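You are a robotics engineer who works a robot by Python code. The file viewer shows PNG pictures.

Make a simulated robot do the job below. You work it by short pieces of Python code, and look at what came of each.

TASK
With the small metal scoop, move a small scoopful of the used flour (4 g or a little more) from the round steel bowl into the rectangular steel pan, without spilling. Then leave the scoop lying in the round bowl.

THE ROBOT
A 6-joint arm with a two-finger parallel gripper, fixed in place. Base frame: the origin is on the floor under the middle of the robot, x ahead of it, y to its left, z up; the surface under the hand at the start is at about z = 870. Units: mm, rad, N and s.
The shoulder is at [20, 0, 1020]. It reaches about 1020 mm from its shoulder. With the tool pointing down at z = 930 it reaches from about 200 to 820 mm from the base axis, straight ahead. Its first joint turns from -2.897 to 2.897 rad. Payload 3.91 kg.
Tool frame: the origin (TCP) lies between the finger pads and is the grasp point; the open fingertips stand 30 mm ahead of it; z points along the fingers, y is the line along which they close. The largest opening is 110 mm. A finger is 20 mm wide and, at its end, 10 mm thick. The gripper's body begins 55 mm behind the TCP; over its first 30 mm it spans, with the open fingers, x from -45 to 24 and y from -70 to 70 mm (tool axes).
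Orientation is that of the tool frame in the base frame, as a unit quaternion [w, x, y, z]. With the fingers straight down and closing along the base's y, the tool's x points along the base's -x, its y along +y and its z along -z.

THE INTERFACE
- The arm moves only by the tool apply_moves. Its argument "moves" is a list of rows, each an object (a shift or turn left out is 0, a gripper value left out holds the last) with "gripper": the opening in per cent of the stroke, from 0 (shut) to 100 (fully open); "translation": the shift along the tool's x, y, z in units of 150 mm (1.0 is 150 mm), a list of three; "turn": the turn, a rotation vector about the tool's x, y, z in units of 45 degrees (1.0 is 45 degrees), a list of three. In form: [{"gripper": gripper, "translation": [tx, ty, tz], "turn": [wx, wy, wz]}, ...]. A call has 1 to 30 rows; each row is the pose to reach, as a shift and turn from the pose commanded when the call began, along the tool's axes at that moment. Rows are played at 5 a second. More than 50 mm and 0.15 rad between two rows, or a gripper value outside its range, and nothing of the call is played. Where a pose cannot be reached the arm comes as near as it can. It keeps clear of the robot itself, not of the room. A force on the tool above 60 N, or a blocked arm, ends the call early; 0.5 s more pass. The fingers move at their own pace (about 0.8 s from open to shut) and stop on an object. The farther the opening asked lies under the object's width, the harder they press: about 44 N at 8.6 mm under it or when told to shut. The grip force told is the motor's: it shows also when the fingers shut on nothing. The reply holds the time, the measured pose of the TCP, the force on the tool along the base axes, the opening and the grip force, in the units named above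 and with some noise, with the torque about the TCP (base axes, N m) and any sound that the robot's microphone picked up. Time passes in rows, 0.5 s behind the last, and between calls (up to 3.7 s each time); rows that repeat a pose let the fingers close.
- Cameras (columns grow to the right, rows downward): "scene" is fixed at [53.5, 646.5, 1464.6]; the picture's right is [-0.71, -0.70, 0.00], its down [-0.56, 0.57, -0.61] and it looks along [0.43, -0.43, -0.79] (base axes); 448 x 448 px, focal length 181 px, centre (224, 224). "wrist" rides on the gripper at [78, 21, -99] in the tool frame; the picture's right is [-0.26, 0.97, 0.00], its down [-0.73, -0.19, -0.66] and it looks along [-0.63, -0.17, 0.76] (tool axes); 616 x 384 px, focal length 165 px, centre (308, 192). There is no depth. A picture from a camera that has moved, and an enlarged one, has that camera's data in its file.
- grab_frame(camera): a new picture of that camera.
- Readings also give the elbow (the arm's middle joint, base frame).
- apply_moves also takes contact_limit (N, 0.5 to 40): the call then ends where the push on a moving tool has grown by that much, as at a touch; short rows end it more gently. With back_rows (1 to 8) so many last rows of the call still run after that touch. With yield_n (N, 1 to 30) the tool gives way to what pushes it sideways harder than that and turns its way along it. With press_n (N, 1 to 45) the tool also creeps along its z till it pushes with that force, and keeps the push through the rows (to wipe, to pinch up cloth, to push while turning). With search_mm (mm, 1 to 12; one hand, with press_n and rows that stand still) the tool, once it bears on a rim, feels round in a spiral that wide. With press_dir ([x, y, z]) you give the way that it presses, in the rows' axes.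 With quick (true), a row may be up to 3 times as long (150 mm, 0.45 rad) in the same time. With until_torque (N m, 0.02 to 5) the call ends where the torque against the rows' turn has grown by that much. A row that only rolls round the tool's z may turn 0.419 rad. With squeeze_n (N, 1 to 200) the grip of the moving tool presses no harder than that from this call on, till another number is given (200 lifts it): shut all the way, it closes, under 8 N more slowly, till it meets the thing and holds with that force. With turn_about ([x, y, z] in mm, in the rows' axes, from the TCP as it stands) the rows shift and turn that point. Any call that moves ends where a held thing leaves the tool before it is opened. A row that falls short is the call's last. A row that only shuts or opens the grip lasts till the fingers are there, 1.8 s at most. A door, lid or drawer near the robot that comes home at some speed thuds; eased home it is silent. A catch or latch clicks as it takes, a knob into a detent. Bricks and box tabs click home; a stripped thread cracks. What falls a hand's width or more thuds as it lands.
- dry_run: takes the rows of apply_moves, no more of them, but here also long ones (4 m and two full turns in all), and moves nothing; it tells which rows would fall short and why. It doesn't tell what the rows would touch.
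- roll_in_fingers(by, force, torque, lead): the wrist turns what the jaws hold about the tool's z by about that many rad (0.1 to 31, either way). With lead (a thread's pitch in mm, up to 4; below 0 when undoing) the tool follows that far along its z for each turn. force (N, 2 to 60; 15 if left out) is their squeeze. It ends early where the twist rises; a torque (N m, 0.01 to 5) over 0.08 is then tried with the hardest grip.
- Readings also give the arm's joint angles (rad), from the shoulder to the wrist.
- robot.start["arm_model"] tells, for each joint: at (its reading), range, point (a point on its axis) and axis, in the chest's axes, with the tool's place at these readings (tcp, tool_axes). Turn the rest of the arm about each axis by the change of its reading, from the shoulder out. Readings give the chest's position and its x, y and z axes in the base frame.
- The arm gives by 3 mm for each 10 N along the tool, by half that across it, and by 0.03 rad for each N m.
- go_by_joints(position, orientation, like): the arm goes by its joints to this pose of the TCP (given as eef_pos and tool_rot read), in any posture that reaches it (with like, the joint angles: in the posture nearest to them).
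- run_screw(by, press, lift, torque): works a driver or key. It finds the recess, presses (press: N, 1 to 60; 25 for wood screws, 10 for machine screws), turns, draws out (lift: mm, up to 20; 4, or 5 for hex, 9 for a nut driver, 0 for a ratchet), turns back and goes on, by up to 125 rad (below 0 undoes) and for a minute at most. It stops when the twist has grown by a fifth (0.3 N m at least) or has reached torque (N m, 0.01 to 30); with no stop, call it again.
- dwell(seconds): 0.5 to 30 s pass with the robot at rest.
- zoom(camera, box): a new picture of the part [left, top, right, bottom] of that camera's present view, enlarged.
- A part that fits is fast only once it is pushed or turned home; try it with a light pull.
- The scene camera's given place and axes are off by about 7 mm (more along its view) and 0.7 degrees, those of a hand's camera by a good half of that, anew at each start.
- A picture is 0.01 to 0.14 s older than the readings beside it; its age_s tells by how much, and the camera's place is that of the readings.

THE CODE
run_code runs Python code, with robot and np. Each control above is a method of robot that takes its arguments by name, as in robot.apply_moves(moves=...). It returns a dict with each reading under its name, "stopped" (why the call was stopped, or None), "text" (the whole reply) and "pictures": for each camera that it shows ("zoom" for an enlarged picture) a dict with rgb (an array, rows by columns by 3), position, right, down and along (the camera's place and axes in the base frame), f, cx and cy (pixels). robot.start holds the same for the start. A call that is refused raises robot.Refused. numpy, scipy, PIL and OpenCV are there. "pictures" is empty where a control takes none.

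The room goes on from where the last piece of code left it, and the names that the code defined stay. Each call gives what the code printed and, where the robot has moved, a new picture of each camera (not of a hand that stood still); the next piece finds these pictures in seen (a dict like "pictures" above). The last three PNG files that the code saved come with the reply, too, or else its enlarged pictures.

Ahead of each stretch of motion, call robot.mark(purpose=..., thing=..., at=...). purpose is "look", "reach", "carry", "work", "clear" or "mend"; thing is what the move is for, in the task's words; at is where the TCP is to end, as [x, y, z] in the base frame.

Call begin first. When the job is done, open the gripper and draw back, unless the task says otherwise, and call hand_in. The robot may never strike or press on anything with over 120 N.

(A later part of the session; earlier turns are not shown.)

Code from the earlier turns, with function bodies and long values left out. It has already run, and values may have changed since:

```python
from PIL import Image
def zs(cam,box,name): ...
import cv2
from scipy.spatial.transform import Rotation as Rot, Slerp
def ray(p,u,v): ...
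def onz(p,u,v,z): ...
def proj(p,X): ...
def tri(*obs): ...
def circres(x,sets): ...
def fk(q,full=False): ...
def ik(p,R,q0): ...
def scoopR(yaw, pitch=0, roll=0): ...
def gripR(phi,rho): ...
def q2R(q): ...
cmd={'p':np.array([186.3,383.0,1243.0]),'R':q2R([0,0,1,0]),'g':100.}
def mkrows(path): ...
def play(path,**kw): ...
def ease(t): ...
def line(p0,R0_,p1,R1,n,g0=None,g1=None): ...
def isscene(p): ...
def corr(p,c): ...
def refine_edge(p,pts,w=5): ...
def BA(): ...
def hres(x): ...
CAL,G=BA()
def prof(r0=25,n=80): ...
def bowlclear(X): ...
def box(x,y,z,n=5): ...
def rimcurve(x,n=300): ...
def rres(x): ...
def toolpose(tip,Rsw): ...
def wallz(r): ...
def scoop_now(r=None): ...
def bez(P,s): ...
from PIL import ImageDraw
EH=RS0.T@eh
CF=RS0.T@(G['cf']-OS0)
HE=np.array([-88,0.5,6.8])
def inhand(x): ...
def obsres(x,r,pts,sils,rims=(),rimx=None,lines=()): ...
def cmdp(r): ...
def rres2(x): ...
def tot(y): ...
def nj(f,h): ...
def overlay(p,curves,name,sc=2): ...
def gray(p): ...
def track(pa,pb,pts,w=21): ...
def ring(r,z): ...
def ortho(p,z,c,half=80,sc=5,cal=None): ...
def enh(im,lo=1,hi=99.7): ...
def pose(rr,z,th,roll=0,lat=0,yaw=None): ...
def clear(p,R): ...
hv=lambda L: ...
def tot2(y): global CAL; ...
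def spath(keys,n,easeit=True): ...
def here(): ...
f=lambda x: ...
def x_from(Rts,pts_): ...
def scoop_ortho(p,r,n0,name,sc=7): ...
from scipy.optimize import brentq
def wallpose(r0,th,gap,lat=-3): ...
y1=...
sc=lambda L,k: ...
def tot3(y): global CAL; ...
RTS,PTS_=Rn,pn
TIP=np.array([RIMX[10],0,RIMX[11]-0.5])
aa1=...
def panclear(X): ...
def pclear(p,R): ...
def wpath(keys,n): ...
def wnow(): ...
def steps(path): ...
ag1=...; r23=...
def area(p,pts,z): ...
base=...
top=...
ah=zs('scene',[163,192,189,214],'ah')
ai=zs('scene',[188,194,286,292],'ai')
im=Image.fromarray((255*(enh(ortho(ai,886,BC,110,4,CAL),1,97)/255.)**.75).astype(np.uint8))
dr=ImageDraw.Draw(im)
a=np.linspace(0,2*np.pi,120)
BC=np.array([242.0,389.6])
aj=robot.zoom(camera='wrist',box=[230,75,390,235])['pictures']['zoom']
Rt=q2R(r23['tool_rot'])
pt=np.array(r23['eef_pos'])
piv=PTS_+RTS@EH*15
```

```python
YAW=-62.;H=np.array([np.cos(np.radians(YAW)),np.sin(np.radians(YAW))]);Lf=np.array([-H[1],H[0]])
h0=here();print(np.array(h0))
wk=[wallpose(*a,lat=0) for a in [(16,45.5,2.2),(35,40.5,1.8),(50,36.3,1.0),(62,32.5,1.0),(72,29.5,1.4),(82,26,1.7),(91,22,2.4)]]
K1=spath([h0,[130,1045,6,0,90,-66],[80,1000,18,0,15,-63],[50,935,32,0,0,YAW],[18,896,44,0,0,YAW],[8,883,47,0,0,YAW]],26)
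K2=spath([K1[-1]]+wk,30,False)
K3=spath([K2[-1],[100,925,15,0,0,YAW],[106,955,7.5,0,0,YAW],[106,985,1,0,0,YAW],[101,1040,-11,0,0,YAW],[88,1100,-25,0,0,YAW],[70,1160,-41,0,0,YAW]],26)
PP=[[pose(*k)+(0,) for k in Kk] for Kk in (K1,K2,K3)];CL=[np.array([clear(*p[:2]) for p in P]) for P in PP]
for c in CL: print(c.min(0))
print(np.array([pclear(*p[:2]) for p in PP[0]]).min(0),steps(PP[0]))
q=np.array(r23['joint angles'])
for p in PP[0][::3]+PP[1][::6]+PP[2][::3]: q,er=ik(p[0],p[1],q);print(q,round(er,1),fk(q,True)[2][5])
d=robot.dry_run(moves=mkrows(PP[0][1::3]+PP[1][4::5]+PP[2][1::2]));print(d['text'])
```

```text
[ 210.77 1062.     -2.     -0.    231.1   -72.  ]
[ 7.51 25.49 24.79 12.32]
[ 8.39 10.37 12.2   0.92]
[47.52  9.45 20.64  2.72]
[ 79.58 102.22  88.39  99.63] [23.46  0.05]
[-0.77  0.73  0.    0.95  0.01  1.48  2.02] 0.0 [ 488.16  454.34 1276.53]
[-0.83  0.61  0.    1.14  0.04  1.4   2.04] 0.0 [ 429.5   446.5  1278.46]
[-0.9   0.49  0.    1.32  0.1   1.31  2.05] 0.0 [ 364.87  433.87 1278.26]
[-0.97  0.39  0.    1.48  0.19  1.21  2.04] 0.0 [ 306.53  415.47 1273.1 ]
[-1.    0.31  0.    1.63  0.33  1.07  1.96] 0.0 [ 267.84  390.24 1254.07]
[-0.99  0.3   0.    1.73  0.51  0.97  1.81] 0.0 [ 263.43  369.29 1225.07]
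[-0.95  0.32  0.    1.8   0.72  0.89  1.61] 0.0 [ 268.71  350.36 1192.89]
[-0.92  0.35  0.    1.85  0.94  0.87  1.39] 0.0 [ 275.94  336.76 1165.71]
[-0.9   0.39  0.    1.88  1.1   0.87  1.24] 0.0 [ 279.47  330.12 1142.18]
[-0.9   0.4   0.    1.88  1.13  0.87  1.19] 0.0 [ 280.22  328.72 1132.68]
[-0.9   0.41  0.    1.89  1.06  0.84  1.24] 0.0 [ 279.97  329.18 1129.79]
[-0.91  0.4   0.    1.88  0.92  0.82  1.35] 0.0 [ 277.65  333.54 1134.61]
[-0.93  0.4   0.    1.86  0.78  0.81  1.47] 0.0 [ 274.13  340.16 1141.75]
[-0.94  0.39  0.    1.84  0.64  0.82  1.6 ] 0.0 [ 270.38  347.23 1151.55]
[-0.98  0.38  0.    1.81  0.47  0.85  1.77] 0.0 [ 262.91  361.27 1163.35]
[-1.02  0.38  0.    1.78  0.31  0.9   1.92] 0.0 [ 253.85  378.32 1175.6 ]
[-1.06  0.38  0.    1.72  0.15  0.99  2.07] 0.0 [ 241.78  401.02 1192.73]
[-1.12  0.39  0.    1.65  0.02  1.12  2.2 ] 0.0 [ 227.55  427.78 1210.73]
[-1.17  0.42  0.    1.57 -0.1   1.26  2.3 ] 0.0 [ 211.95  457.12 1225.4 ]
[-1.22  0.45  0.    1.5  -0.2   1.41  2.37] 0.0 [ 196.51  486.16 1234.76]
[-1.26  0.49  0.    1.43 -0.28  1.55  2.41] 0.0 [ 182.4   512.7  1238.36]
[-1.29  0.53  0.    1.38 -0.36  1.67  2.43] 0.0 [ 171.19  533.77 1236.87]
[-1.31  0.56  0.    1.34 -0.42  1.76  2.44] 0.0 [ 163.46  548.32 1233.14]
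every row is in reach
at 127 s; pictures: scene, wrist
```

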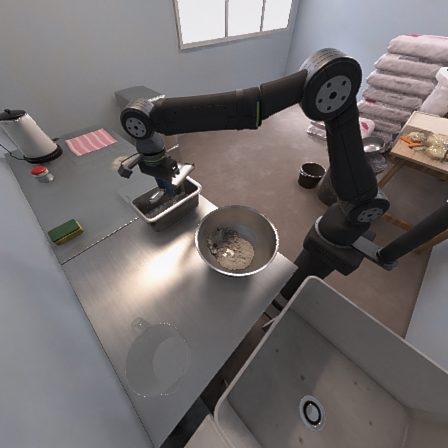

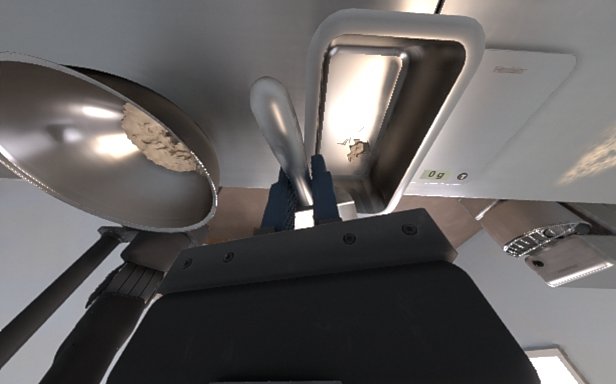

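```python
robot.mark(purpose='work',thing='used flour',at=[float(x) for x in PP[2][-1][0]])
r24=play(PP[0])
if r24['stopped'] is None:
    r25=play(PP[1],contact_limit=3.5)
    if r25['stopped'] is None: r25=play(PP[2])
ak1=zs('wrist',[200,0,420,235],'ak1')
ak3=zs('wrist',[270,190,360,240],'ak3')
ak2=zs('scene',[195,150,315,280],'ak2');Image.fromarray(enh(ak2['rgb'],1,93)).resize((896,896),Image.LANCZOS).save('ak2.png')
```

```text
clock: 132.1
eef_pos: [203.8, 460.6, 1000.9]
tool_rot: [-0.356, 0.468, 0.784, 0.198]
wrist_force: [0.2, -0.1, -0.5]
torque: [0.05, -0.01, 0.02]
grip_width: 16.3
grasp_force: 43.9
joint angles: [-0.904, 0.394, 0.0, 1.88, 1.121, 0.874, 1.211]
elbow: [103.1, 105.3, 1418.1]
joints allow a turn about the tool's z of: [1.745, -4.189]
chest position: [-0.3, 0.4, 1019.7]
chest axes: [[1.0, 0.0, 0.0], [0.0, 1.0, 0.0], [0.0, 0.0, 1.0]]
err [ 0.37 -1.15  1.19] [-0.22 -0.   -0.01]
clock: 138.8
eef_pos: [222.5, 425.9, 972.5]
tool_rot: [-0.178, 0.503, 0.841, 0.093]
wrist_force: [0.2, 0.2, -0.9]
torque: [0.05, 0.02, 0.0]
grip_width: 16.3
grasp_force: 44.2
joint angles: [-0.97, 0.379, 0.0, 1.822, 0.506, 0.834, 1.724]
elbow: [91.8, 106.5, 1421.2]
joints allow a turn about the tool's z of: [1.222, -4.712]
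chest position: [-0.3, 0.4, 1019.7]
chest axes: [[1.0, 0.0, 0.0], [0.0, 1.0, 0.0], [0.0, 0.0, 1.0]]
err [ 0.13 -0.23  0.42] [-0.03 -0.23  0.17]
clock: 144.6
eef_pos: [218.4, 432.8, 1074.2]
tool_rot: [0.286, 0.491, 0.801, -0.187]
wrist_force: [-1.0, 0.0, -0.9]
torque: [0.04, 0.04, 0.0]
grip_width: 16.3
grasp_force: 43.8
joint angles: [-1.319, 0.571, 0.0, 1.33, -0.435, 1.791, 2.442]
elbow: [65.1, 195.4, 1390.4]
joints allow a turn about the tool's z of: [0.524, -5.411]
chest position: [-0.3, 0.4, 1019.7]
chest axes: [[1.0, 0.0, 0.0], [0.0, 1.0, 0.0], [0.0, 0.0, 1.0]]
err [-0.07 -0.66 -0.11] [-0.23 -0.   -0.23]
ak1 (384, 616, 3) {'position': array([ 182.4,  554. , 1100.3]), 'right': array([0.96, 0.26, 0.15]), 'down': array([-0.1 , -0.2 ,  0.97]), 'along': array([ 0.28, -0.94, -0.17]), 'f': 269.2, 'cx': 304.7, 'cy': 313.7, 'age_s': 0.045}
ak3 (384, 616, 3) {'position': array([ 182.4,  554. , 1100.3]), 'right': array([0.96, 0.26, 0.15]), 'down': array([-0.1 , -0.2 ,  0.97]), 'along': array([ 0.28, -0.94, -0.17]), 'f': 1127.4, 'cx': 260.1, 'cy': 34.6, 'age_s': 0.044}
ak2 (448, 448, 3) {'position': array([  53.5,  646.5, 1464.6]), 'right': array([-0.71, -0.7 ,  0.  ]), 'down': array([-0.56,  0.57, -0.61]), 'along': array([ 0.43, -0.43, -0.79]), 'f': 623.9, 'cx': 117.2, 'cy': 255.0, 'age_s': 0.069}
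at 145 s; pictures: scene, wrist, ak1.png, ak3.png, ak2.png
```

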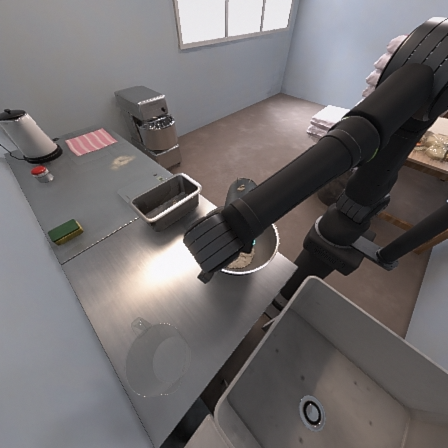

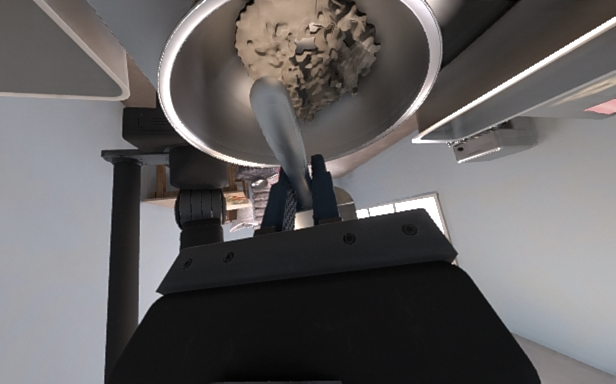

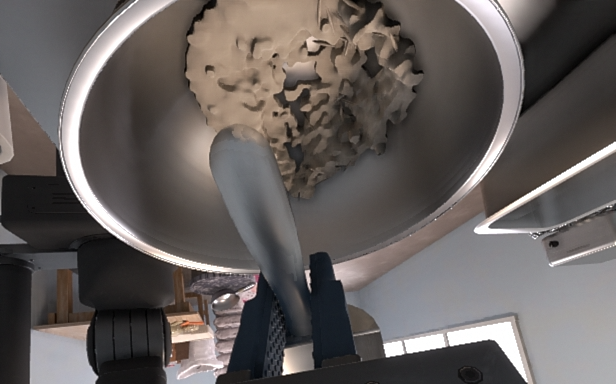

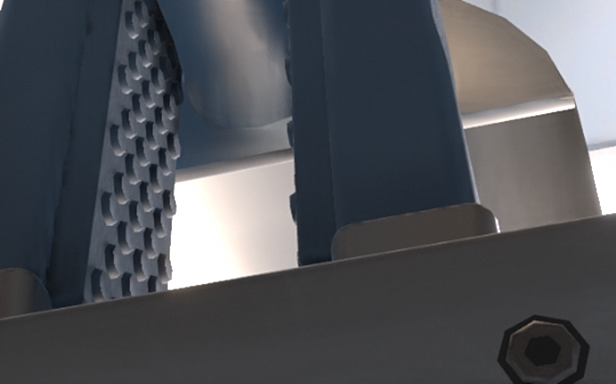

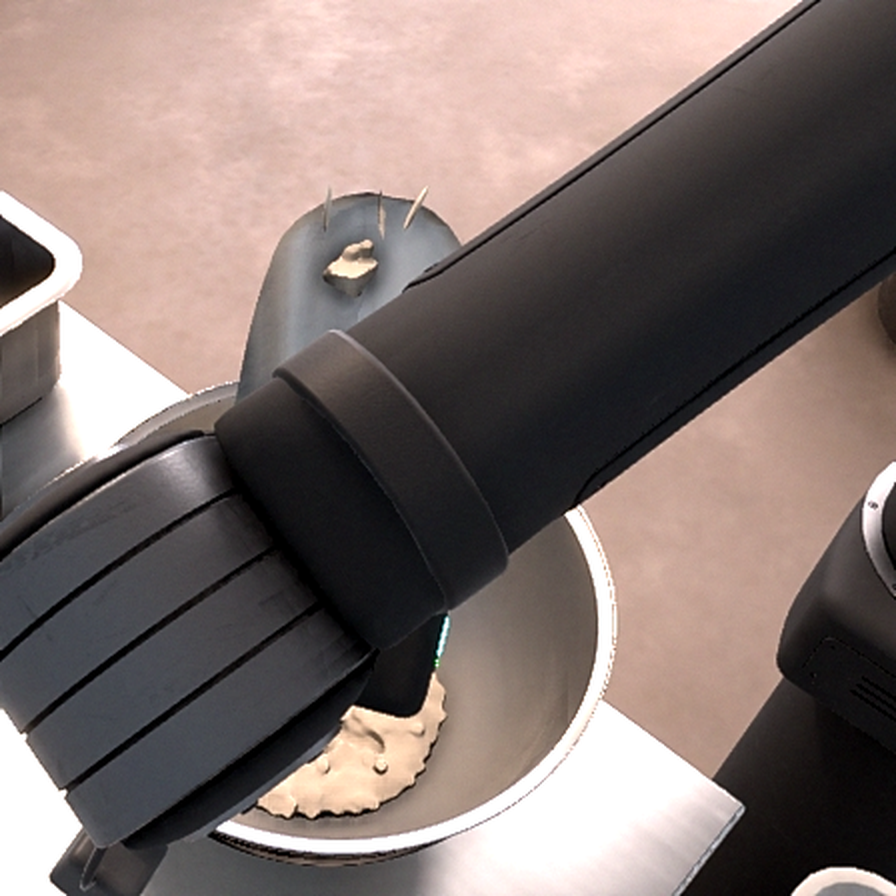

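```python
al=zs('scene',[220,172,264,216],'al');Image.fromarray(enh(al['rgb'],1,99)).resize((896,896),Image.LANCZOS).save('al.png')
am_=zs('wrist',[220,0,400,135],'am');Image.fromarray(enh(am_['rgb'],1,99)).resize((1232,768),Image.LANCZOS).save('am.png')
```

```text
al (448, 448, 3) {'position': array([  53.5,  646.5, 1464.6]), 'right': array([-0.71, -0.7 ,  0.  ]), 'down': array([-0.56,  0.57, -0.61]), 'along': array([ 0.43, -0.43, -0.79]), 'f': 1843.4, 'cx': 40.7, 'cy': 529.5, 'age_s': 0.069}
am (384, 616, 3) {'position': array([ 182.4,  554. , 1100.3]), 'right': array([0.96, 0.26, 0.15]), 'down': array([-0.1 , -0.2 ,  0.97]), 'along': array([ 0.28, -0.94, -0.17]), 'f': 468.5, 'cx': 302.3, 'cy': 546.1, 'age_s': 0.044}
at 145 s; pictures: al.png, am.png
```

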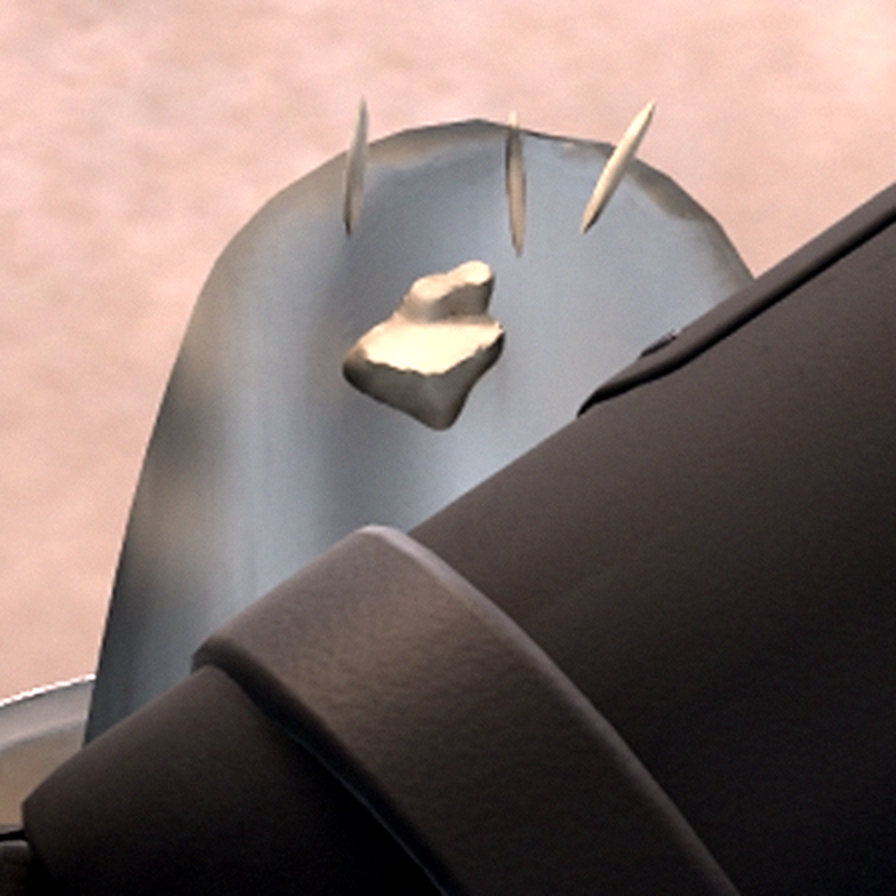

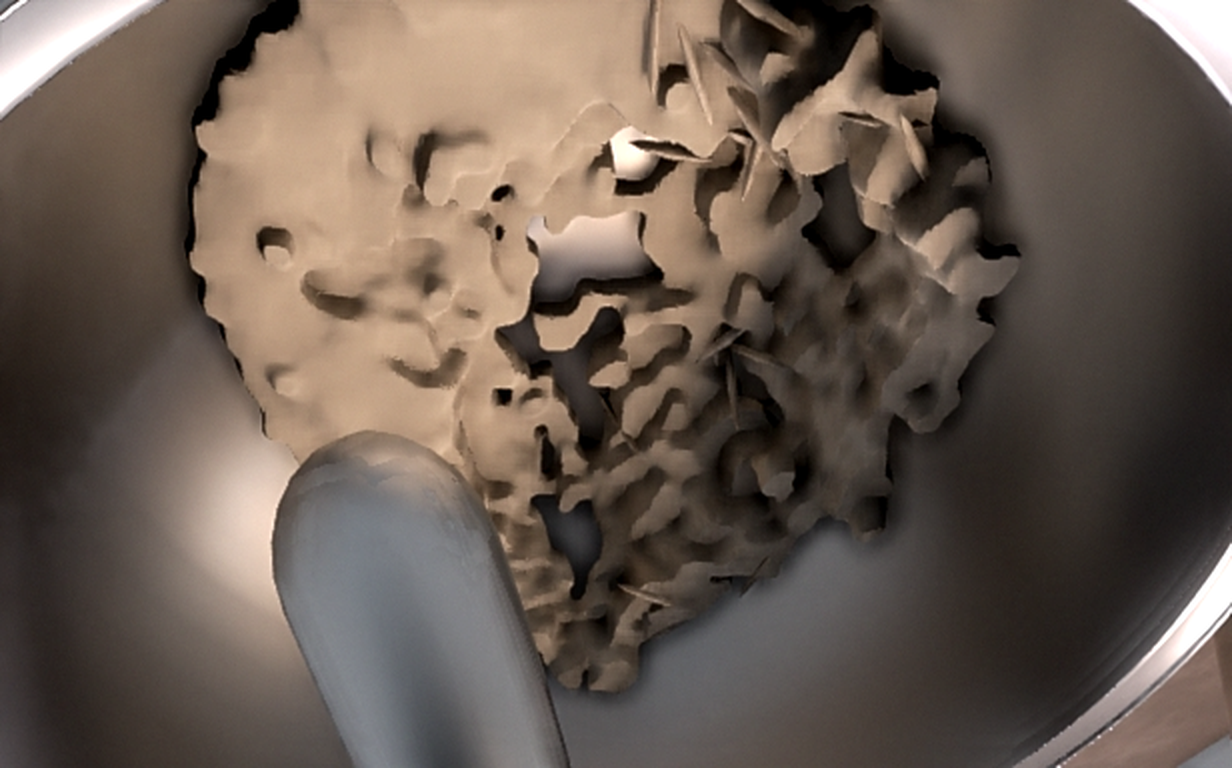

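```python
path=wpath([wnow(),[335,385,1160,-10,-39,0]],12)
cl=np.array([clear(*p[:2]) for p in path]);print(cl.min(0),steps(path))
d=robot.dry_run(moves=mkrows(path));print(d['text'])
if cl.min()>7 and 'every row is in reach' in d['text'] and steps(path)[1]<0.149:
    robot.mark(purpose='look',thing='used flour',at=[float(x) for x in path[-1][0]])
    r26=play(path)
    an=zs('scene',[195,168,275,248],'an');Image.fromarray(enh(an['rgb'],1,95)).resize((896,896),Image.LANCZOS).save('an.png')
```

```text
[ 88.45  34.49 106.48 115.01] [4.59 0.1 ]
every row is in reach
clock: 148.0
eef_pos: [213.4, 406.2, 1078.7]
tool_rot: [0.32, 0.088, 0.942, -0.039]
wrist_force: [0.8, -0.4, -1.7]
torque: [0.02, 0.02, -0.02]
grip_width: 16.3
grasp_force: 44.3
joint angles: [-1.408, 0.278, 0.0, 1.716, -0.693, 1.272, 1.848]
elbow: [33.1, 85.9, 1432.4]
joints allow a turn about the tool's z of: [1.047, -4.712]
chest position: [-0.3, 0.3, 1019.7]
chest axes: [[1.0, 0.0, 0.0], [0.0, 1.0, 0.0], [0.0, 0.0, 1.0]]
err [-0.74  0.07  0.15] [0.05 0.12 0.12]
an (448, 448, 3) {'position': array([  53.5,  646.5, 1464.6]), 'right': array([-0.71, -0.7 ,  0.  ]), 'down': array([-0.56,  0.57, -0.61]), 'along': array([ 0.43, -0.43, -0.79]), 'f': 1013.9, 'cx': 162.4, 'cy': 313.6, 'age_s': 0.112}
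at 148 s; pictures: scene, wrist, an.png
```

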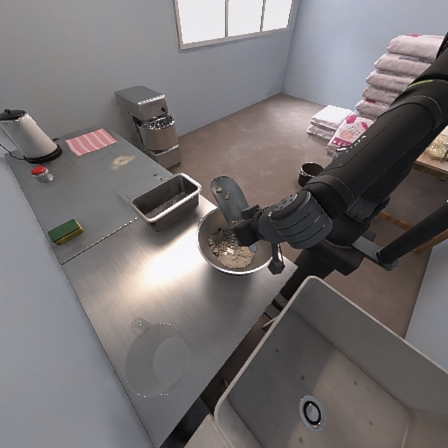

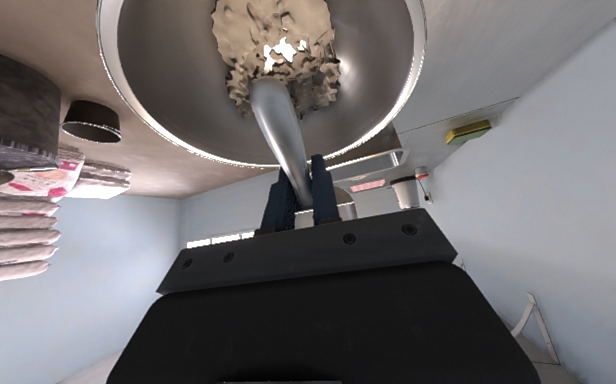

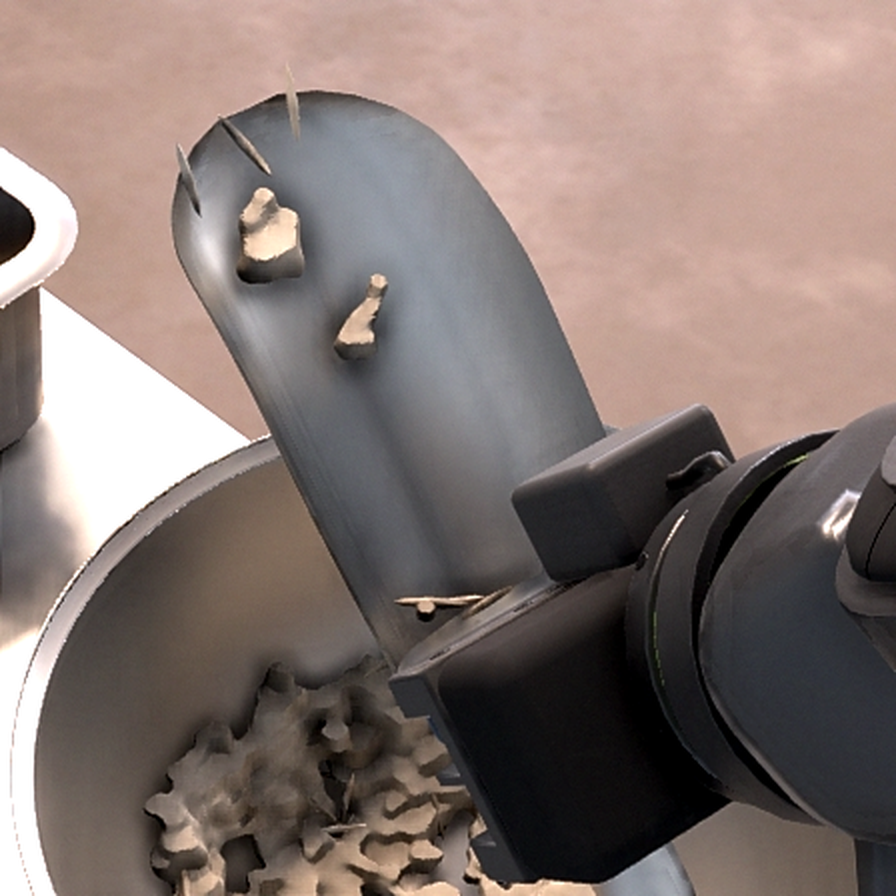

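```python
pW,RWp=toolpose(np.array([590,400,1020.]),scoopR(-68,-8,0))
p0=cmd['p'];e0=Rot.from_matrix(cmd['R']@RTS).as_euler('ZYX',degrees=True);N=20;path=[]
for i in range(1,N+1):
    s=ease(i/N);p=bez([p0,p0+[160,45,12],pW+[-70,-30,35],pW],s);e=e0+(np.array([-68,-8,0])-e0)*s
    path.append((p,scoopR(*e)@RTS.T,0))
path2=wpath([[590,400,1020,-68,-8,0],[591,400,962,-73,18,0],[592,408,918,-78,48,0],[592,418,908,-80,82,0],[592,420,926,-80,114,0]],28)
pe,Re=path2[-1][:2];path2+=[(pe+[0,0,12],Re,0),(pe,Re,0)]
c1_=np.array([np.minimum(clear(*p[:2]),pclear(*p[:2])) for p in path+path2]);print(c1_.min(0),steps(path+path2))
d=robot.dry_run(moves=mkrows((path+path2)[1::2]));print(d['text'])
if c1_.min()>7 and 'every row is in reach' in d['text'] and steps(path+path2)[1]<0.149:
    robot.mark(purpose='carry',thing='used flour',at=[float(x) for x in pW])
    r27=play(path)
    ao=zs('scene',[125,165,205,245],'ao');Image.fromarray(enh(ao['rgb'],1,97)).resize((896,896),Image.LANCZOS).save('ao.png')
    if r27['stopped'] is None:
        robot.mark(purpose='work',thing='used flour',at=[float(x) for x in pe])
        r28=play(path2)
        ap=zs('scene',[152,182,192,222],'ap');Image.fromarray(enh(ap['rgb'],1,88)).resize((896,896),Image.LANCZOS).save('ap.png')
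```

```text
[15.31 40.4   9.51 10.19] [27.62  0.12]
every row is in reach
clock: 152.3
eef_pos: [533.8, 537.1, 1014.0]
tool_rot: [0.043, 0.561, 0.826, -0.044]
wrist_force: [-0.1, -0.2, -1.1]
torque: [0.03, 0.0, 0.0]
grip_width: 16.3
grasp_force: 43.8
joint angles: [-0.834, 1.086, 0.0, 0.471, -0.098, 1.658, 2.021]
elbow: [260.2, 263.9, 1243.7]
joints allow a turn about the tool's z of: [0.873, -4.887]
chest position: [-0.3, 0.4, 1019.7]
chest axes: [[1.0, 0.0, 0.0], [0.0, 1.0, 0.0], [0.0, 0.0, 1.0]]
err [-0.92  0.76  0.63] [-0.13 -0.11  0.01]
ao (448, 448, 3) {'position': array([  53.5,  646.5, 1464.6]), 'right': array([-0.71, -0.7 ,  0.  ]), 'down': array([-0.56,  0.57, -0.61]), 'along': array([ 0.43, -0.43, -0.79]), 'f': 1013.9, 'cx': 554.4, 'cy': 330.4, 'age_s': 0.057}
clock: 158.8
eef_pos: [605.0, 348.2, 1054.6]
tool_rot: [0.652, -0.337, -0.413, -0.539]
wrist_force: [0.3, -0.9, -0.6]
torque: [0.0, 0.02, 0.0]
grip_width: 16.3
grasp_force: 44.2
joint angles: [-0.262, 1.073, 0.0, 1.194, 1.957, 1.806, 0.899]
elbow: [364.8, 91.9, 1249.8]
joints allow a turn about the tool's z of: [2.094, -3.84]
chest position: [-0.3, 0.4, 1019.7]
chest axes: [[1.0, 0.0, 0.0], [0.0, 1.0, 0.0], [0.0, 0.0, 1.0]]
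err [ 0.62 -0.53  0.32] [ 0.3   0.11 -0.42]
ap (448, 448, 3) {'position': array([  53.5,  646.5, 1464.6]), 'right': array([-0.71, -0.7 ,  0.  ]), 'down': array([-0.56,  0.57, -0.61]), 'along': array([ 0.43, -0.43, -0.79]), 'f': 2027.7, 'cx': 806.4, 'cy': 470.4, 'age_s': 0.058}
at 159 s; pictures: scene, wrist, ao.png, ap.png
```

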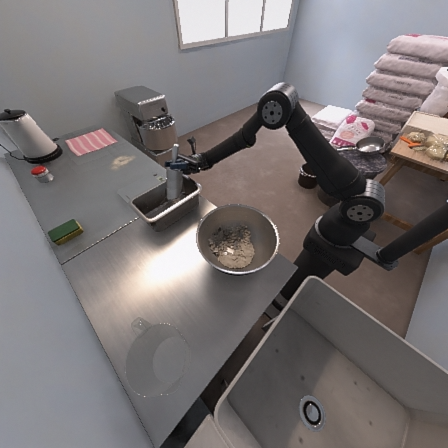

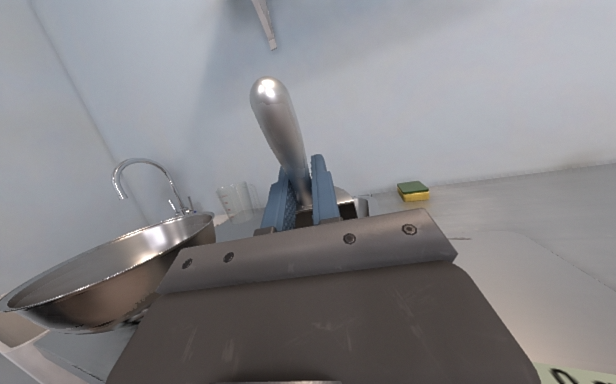

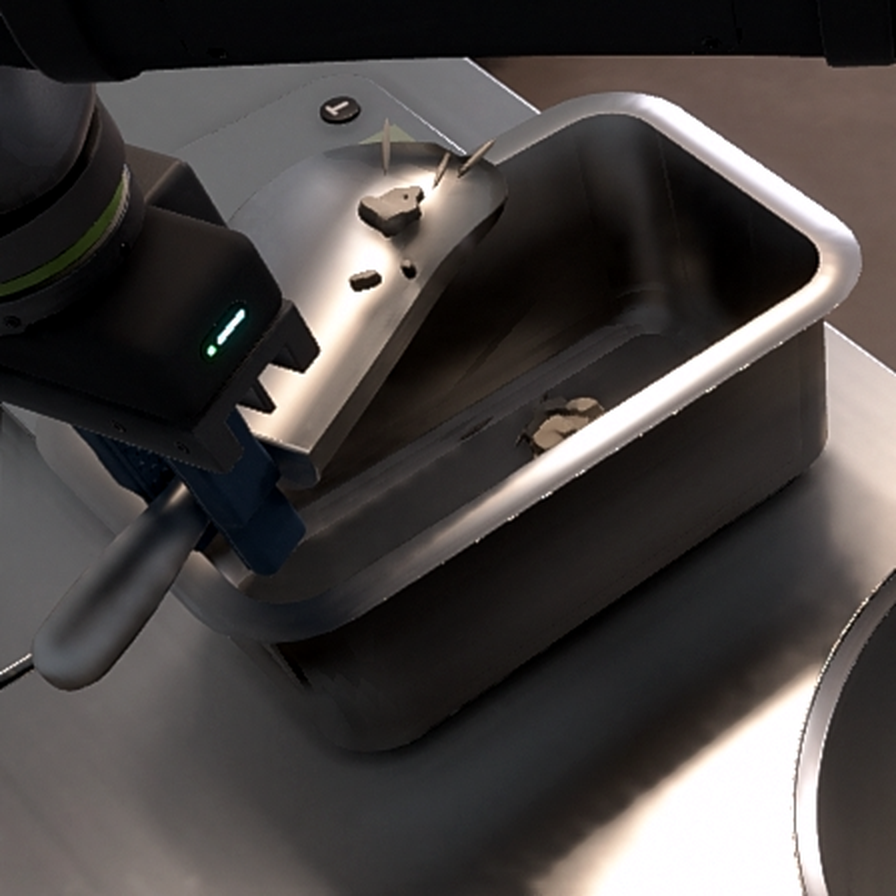

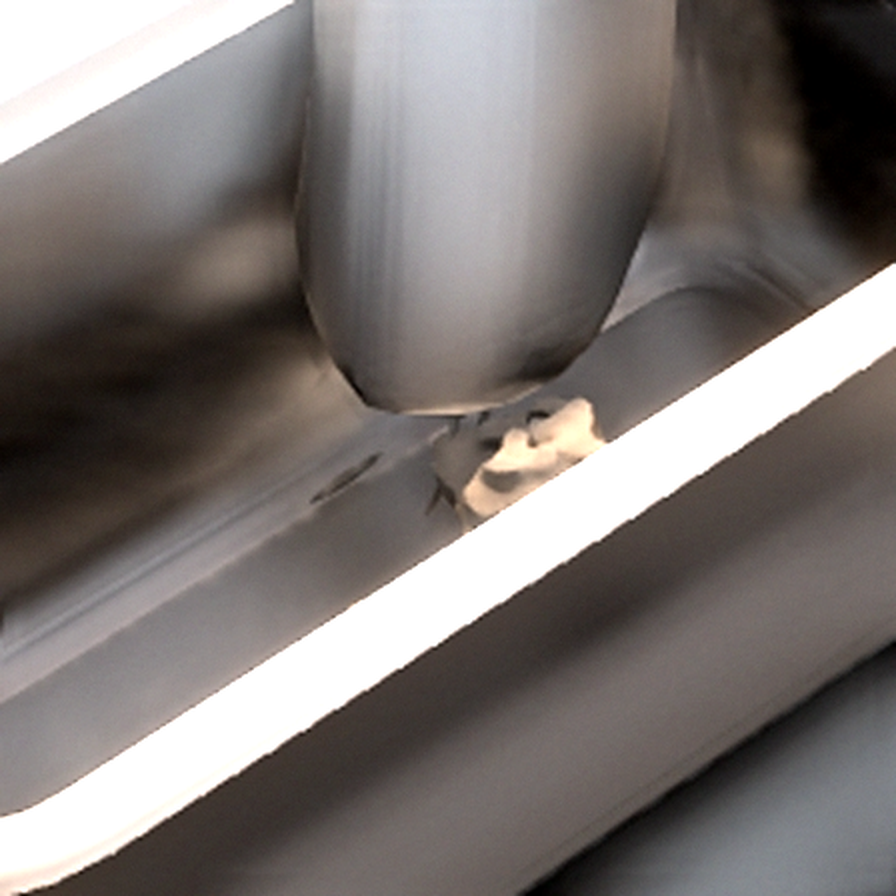

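```python
path=wpath([[592,420,926,-80,114,0],[592,408,960,-80,70,0],[580,370,1020,-76,25,0],[545,312,1062,-72,-2,0]],23)
cl=np.array([pclear(*p[:2]) for p in path]);print(cl.min(0),steps(path))
robot.mark(purpose='carry',thing='small metal scoop',at=[float(x) for x in path[-1][0]])
r29=play(path)
aq1=zs('wrist',[306,111,408,175],'aq1');Image.fromarray((255*(enh(aq1['rgb'],1,90)/255.)**.7).astype(np.uint8)).resize((1232,768),Image.LANCZOS).save('aq1.png')
aq2=zs('scene',[120,140,225,245],'aq2');Image.fromarray(enh(aq2['rgb'],1,98)).resize((896,896),Image.LANCZOS).save('aq2.png')
Image.fromarray(np.hstack([(255*(enh(ortho(p,877,[598,392],45,7,CAL),1,80)/255.)**.7).astype(np.uint8) for p in (ag1,aq1)])).save('o1.png')
```

```text
[21.72 92.47 11.41 10.94] [16.07  0.13]
clock: 164.1
eef_pos: [499.6, 452.3, 1071.6]
tool_rot: [-0.002, 0.588, 0.809, -0.016]
wrist_force: [0.8, -0.4, -1.5]
torque: [0.04, 0.04, 0.0]
grip_width: 16.3
grasp_force: 43.8
joint angles: [-0.756, 0.766, 0.0, 0.899, 0.0, 1.508, 2.016]
elbow: [217.7, 182.6, 1343.3]
joints allow a turn about the tool's z of: [0.873, -4.887]
chest position: [-0.3, 0.4, 1019.7]
chest axes: [[1.0, 0.0, 0.0], [0.0, 1.0, 0.0], [0.0, 0.0, 1.0]]
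err [0.2  0.55 0.82] [-0.18  0.08  0.27]
aq1 (384, 616, 3) {'position': array([ 497.6,  533.9, 1169.2]), 'right': array([ 1.  ,  0.05, -0.03]), 'down': array([ 0.05, -0.74,  0.67]), 'along': array([ 0.01, -0.67, -0.74]), 'f': 988.3, 'cx': 14.0, 'cy': 486.0, 'age_s': 0.025}
aq2 (448, 448, 3) {'position': array([  53.5,  646.5, 1464.6]), 'right': array([-0.71, -0.7 ,  0.  ]), 'down': array([-0.56,  0.57, -0.61]), 'along': array([ 0.43, -0.43, -0.79]), 'f': 772.5, 'cx': 443.7, 'cy': 358.4, 'age_s': 0.083}
at 164 s; pictures: scene, wrist, aq1.png, aq2.png, o1.png
```

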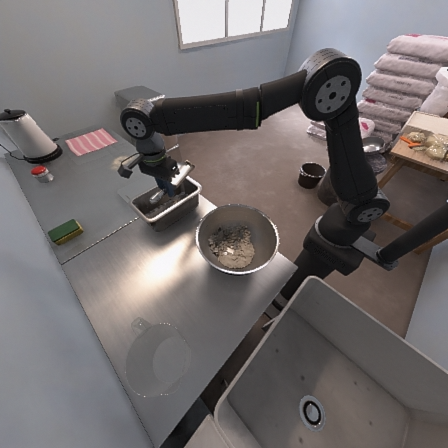

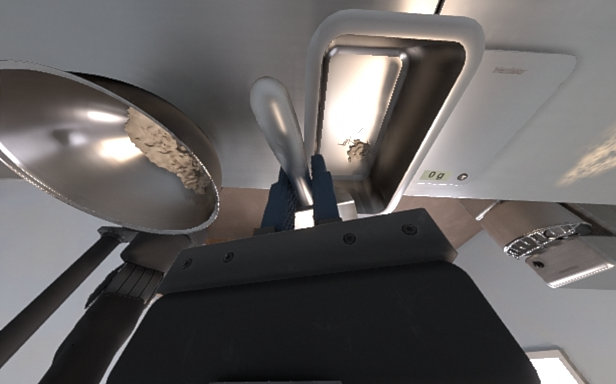

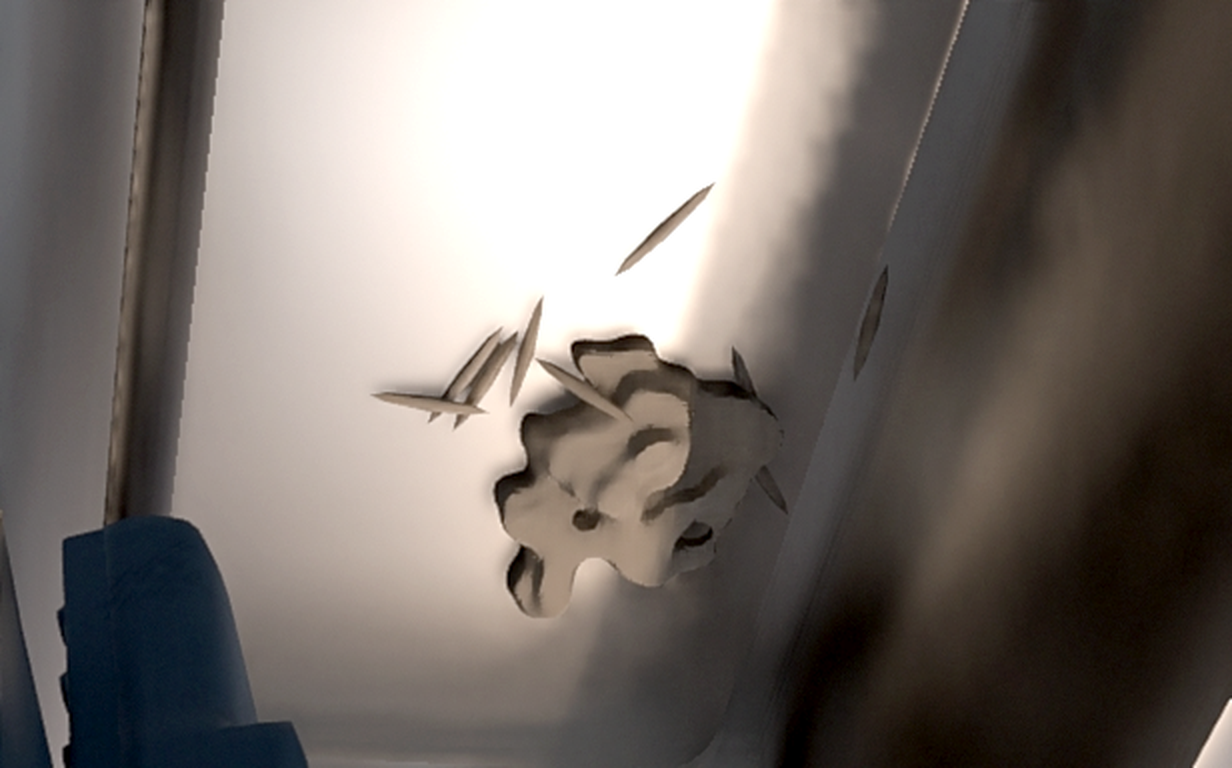

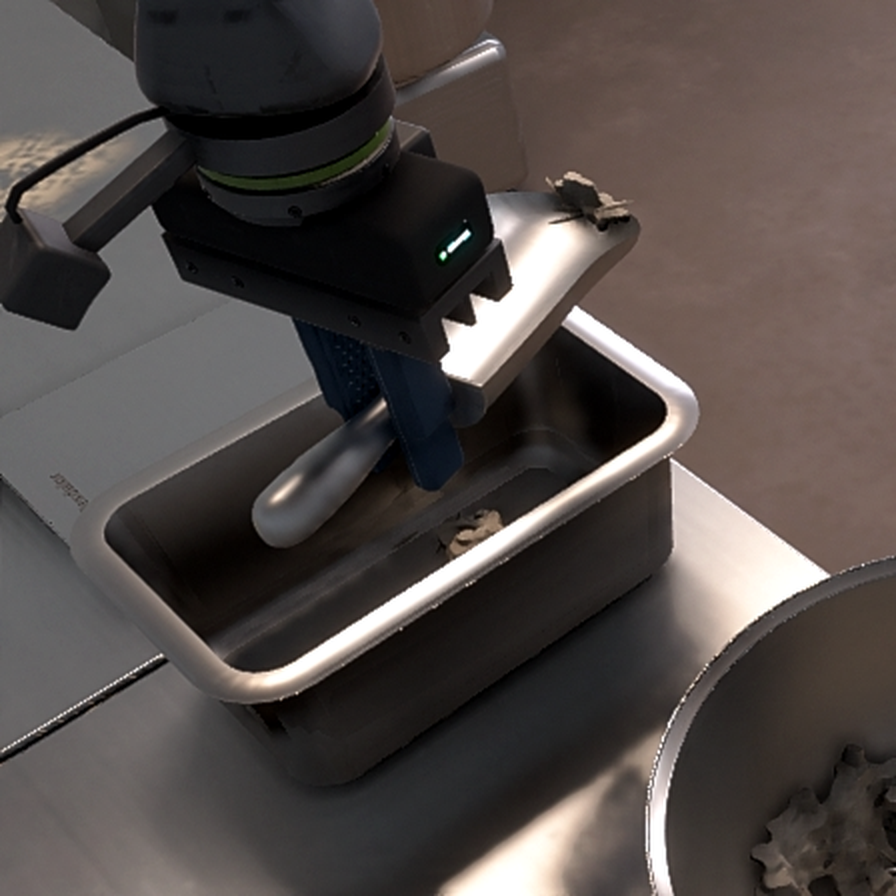

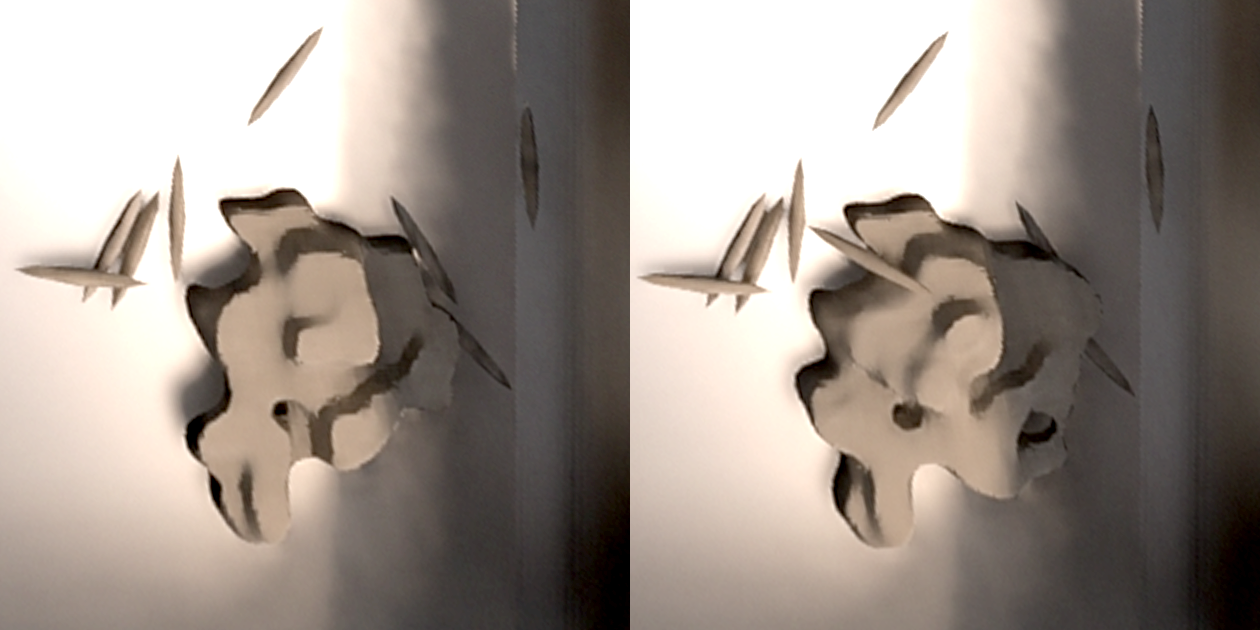

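```python
ar=zs('scene',[174,152,202,180],'ar');Image.fromarray(enh(ar['rgb'],1,92)).resize((896,896),Image.LANCZOS).save('ar.png')
base2=hv([(575,352),(648,345),(660,366),(700,390),(745,395),(780,420),(778,455),(745,495),(718,535),(712,565),(665,588),(630,580),(605,560),(580,562),(570,602),(545,617),(515,595),(520,545),(500,500),(528,470),(528,425),(575,400)])
print(area(aq1,base2,876))
```

```text
ar (448, 448, 3) {'position': array([  53.5,  646.5, 1464.6]), 'right': array([-0.71, -0.7 ,  0.  ]), 'down': array([-0.56,  0.57, -0.61]), 'along': array([ 0.43, -0.43, -0.79]), 'f': 2896.7, 'cx': 800.0, 'cy': 1152.0, 'age_s': 0.083}
1336.5087112899491
at 164 s; pictures: ar.png
```

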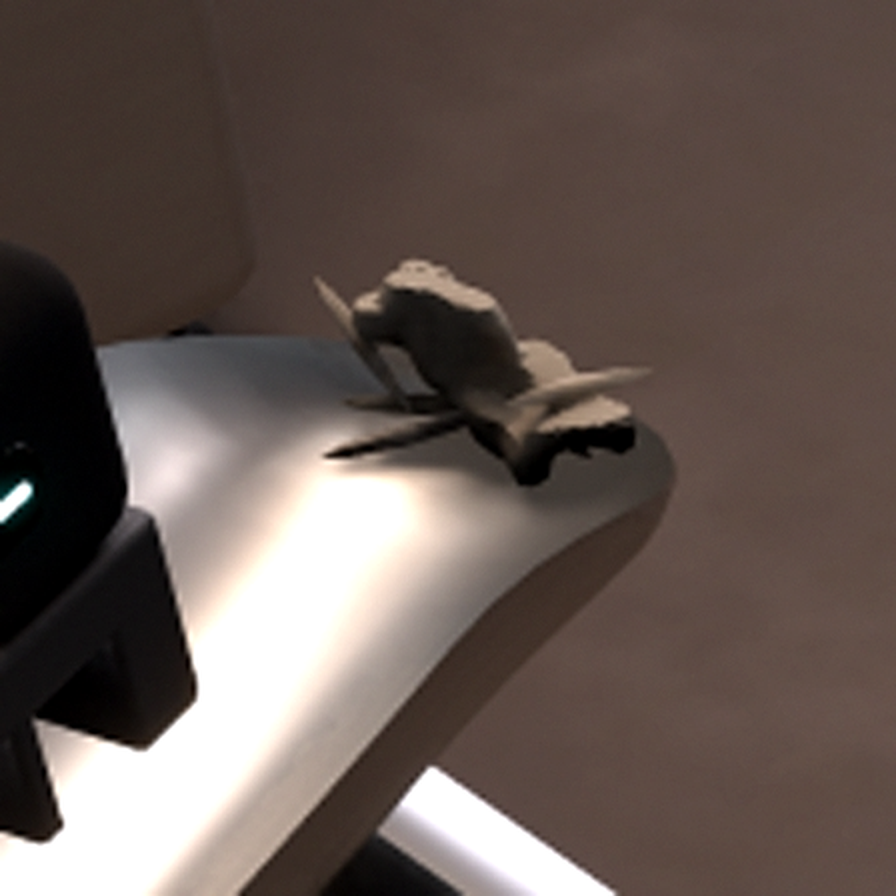

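```python
as_=zs('scene',[164,193,184,209],'as');Image.fromarray((255*np.clip(as_['rgb']/170.,0,1)**.7).astype(np.uint8)).resize((896,896),Image.LANCZOS).save('as.png')
print('floor spindle',tri((corr(aq1,CAL),872/2,320/2),(corr(ap,CAL),345/2,478/2)))
print('spindle2 tip',tri((corr(aq1,CAL),735/2,347/2),(corr(ap,CAL),427/2,514/2)))
print('top',tri((corr(aq1,CAL),665/2,460/2),(corr(ap,CAL),515/2,440/2)))
print('terrace',tri((corr(aq1,CAL),665/2,400/2),(corr(ap,CAL),474/2,497/2)))
print('far bump',tri((corr(aq1,CAL),680/2,568/2),(corr(ap,CAL),575/2,405/2)))
```

```text
as (448, 448, 3) {'position': array([  53.5,  646.5, 1464.6]), 'right': array([-0.71, -0.7 ,  0.  ]), 'down': array([-0.56,  0.57, -0.61]), 'along': array([ 0.43, -0.43, -0.79]), 'f': 2896.7, 'cx': 1024.0, 'cy': 592.0, 'age_s': 0.083}
floor spindle (array([629.65, 411.72, 873.22]), [0.1, 0.1])
spindle2 tip (array([610.15, 406.  , 872.77]), [0.2, 0.2])
top (array([600.16, 390.27, 886.33]), [2.9, 2.9])
terrace (array([598.43, 400.84, 882.14]), [0.5, 0.5])
far bump (array([611.03, 368.21, 875.54]), [0.4, 0.4])
at 164 s; pictures: as.png
```

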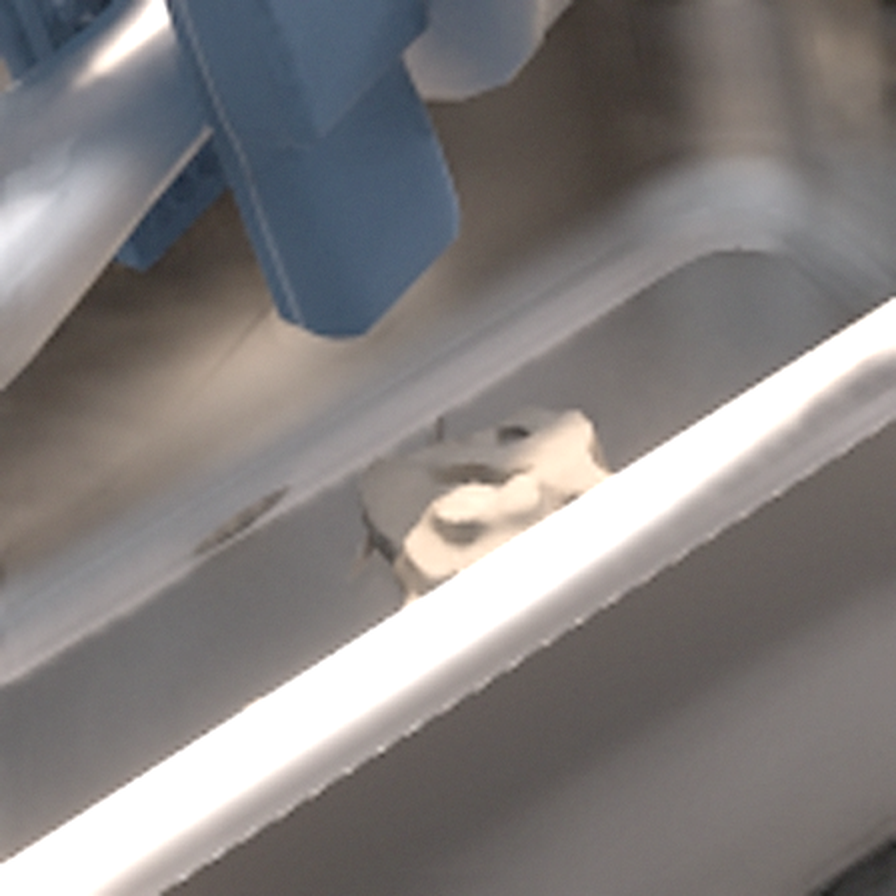

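```python
at=zs('scene',[188,192,286,290],'at')
# rim shift by matching the earlier picture
A=ortho(ai,994,BC,145,3,CAL);B=ortho(at,994,BC,145,3,CAL)
def edge(im):
    g=cv2.GaussianBlur(np.log(cv2.cvtColor(im,cv2.COLOR_RGB2GRAY).astype(np.float32)+10),(0,0),1.5);return np.hypot(cv2.Sobel(g,cv2.CV_32F,1,0),cv2.Sobel(g,cv2.CV_32F,0,1))
from scipy.ndimage import map_coordinates
def findc(im):
    E=np.minimum(edge(im),0.8);best=[]
    for dx in np.arange(-15,15.1,.5):
        for dy in np.arange(-15,15.1,.5):
            sc_=sum(map_coordinates(E,[(145-dy-r*np.sin(a))*3-.5,(145+dx+r*np.cos(a))*3-.5],order=1).sum() for r in (122,129.5))
            best.append((sc_,dx,dy))
    return max(best)
ca,cb=findc(A),findc(B);print(ca,cb)
BC=BC+np.array(cb[1:])-np.array(ca[1:]);print(BC)
overlay(at,[(ring(129.5,994),'red')],'o1')
YAW=-92.;H=np.array([np.cos(np.radians(YAW)),np.sin(np.radians(YAW))]);Lf=np.array([-H[1],H[0]])
for r0 in (70,76,82,88,94):
    f=lambda th:clear(*pose(*wallpose(r0,th,0.8,lat=0)))[1]-1.0
    th=brentq(f,5,36);k=wallpose(r0,th,0.8,lat=0);p,R=pose(*k);q,er=ik(p,R,np.array(r29['joint angles']))
    he=p+R@(PTS_+RTS@HE);print(r0,np.array(k[:3]),clear(p,R),'end r,z',np.linalg.norm(he[:2]-BC).round(1),he[2].round(1),q,round(er,1))
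```

```text
at (448, 448, 3) {'position': array([  53.5,  646.5, 1464.6]), 'right': array([-0.71, -0.7 ,  0.  ]), 'down': array([-0.56,  0.57, -0.61]), 'along': array([ 0.43, -0.43, -0.79]), 'f': 827.6, 'cx': 164.6, 'cy': 146.3, 'age_s': 0.083}
(np.float32(107.424805), np.float64(0.0), np.float64(0.5)) (np.float32(104.660225), np.float64(2.5), np.float64(-5.0))
[244.5 384.1]
70 [ 69.81 883.91  26.6 ] [28.87  1.   14.39  0.8 ] end r,z 121.0 1000.0 [-0.98  0.37  0.    1.9   0.55  0.53  2.16] 0.0
76 [ 75.79 888.05  24.79] [32.32  1.   15.57  0.8 ] end r,z 118.6 998.1 [-0.99  0.37  0.    1.89  0.49  0.56  2.21] 0.0
82 [ 81.61 893.43  21.57] [33.53  1.   16.89  0.8 ] end r,z 118.6 992.4 [-1.    0.38  0.    1.87  0.4   0.6   2.3 ] 0.0
88 [ 87.55 899.66  18.07] [34.96  1.   17.47  0.8 ] end r,z 118.3 986.2 [-1.01  0.39  0.    1.84  0.32  0.66  2.39] 0.0
94 [ 93.61 907.13  14.03] [36.35  1.   17.67  0.8 ] end r,z 117.9 978.9 [-1.02  0.4   0.    1.81  0.23  0.72  2.47] 0.0
at 164 s; pictures: at.png, o1.png
```

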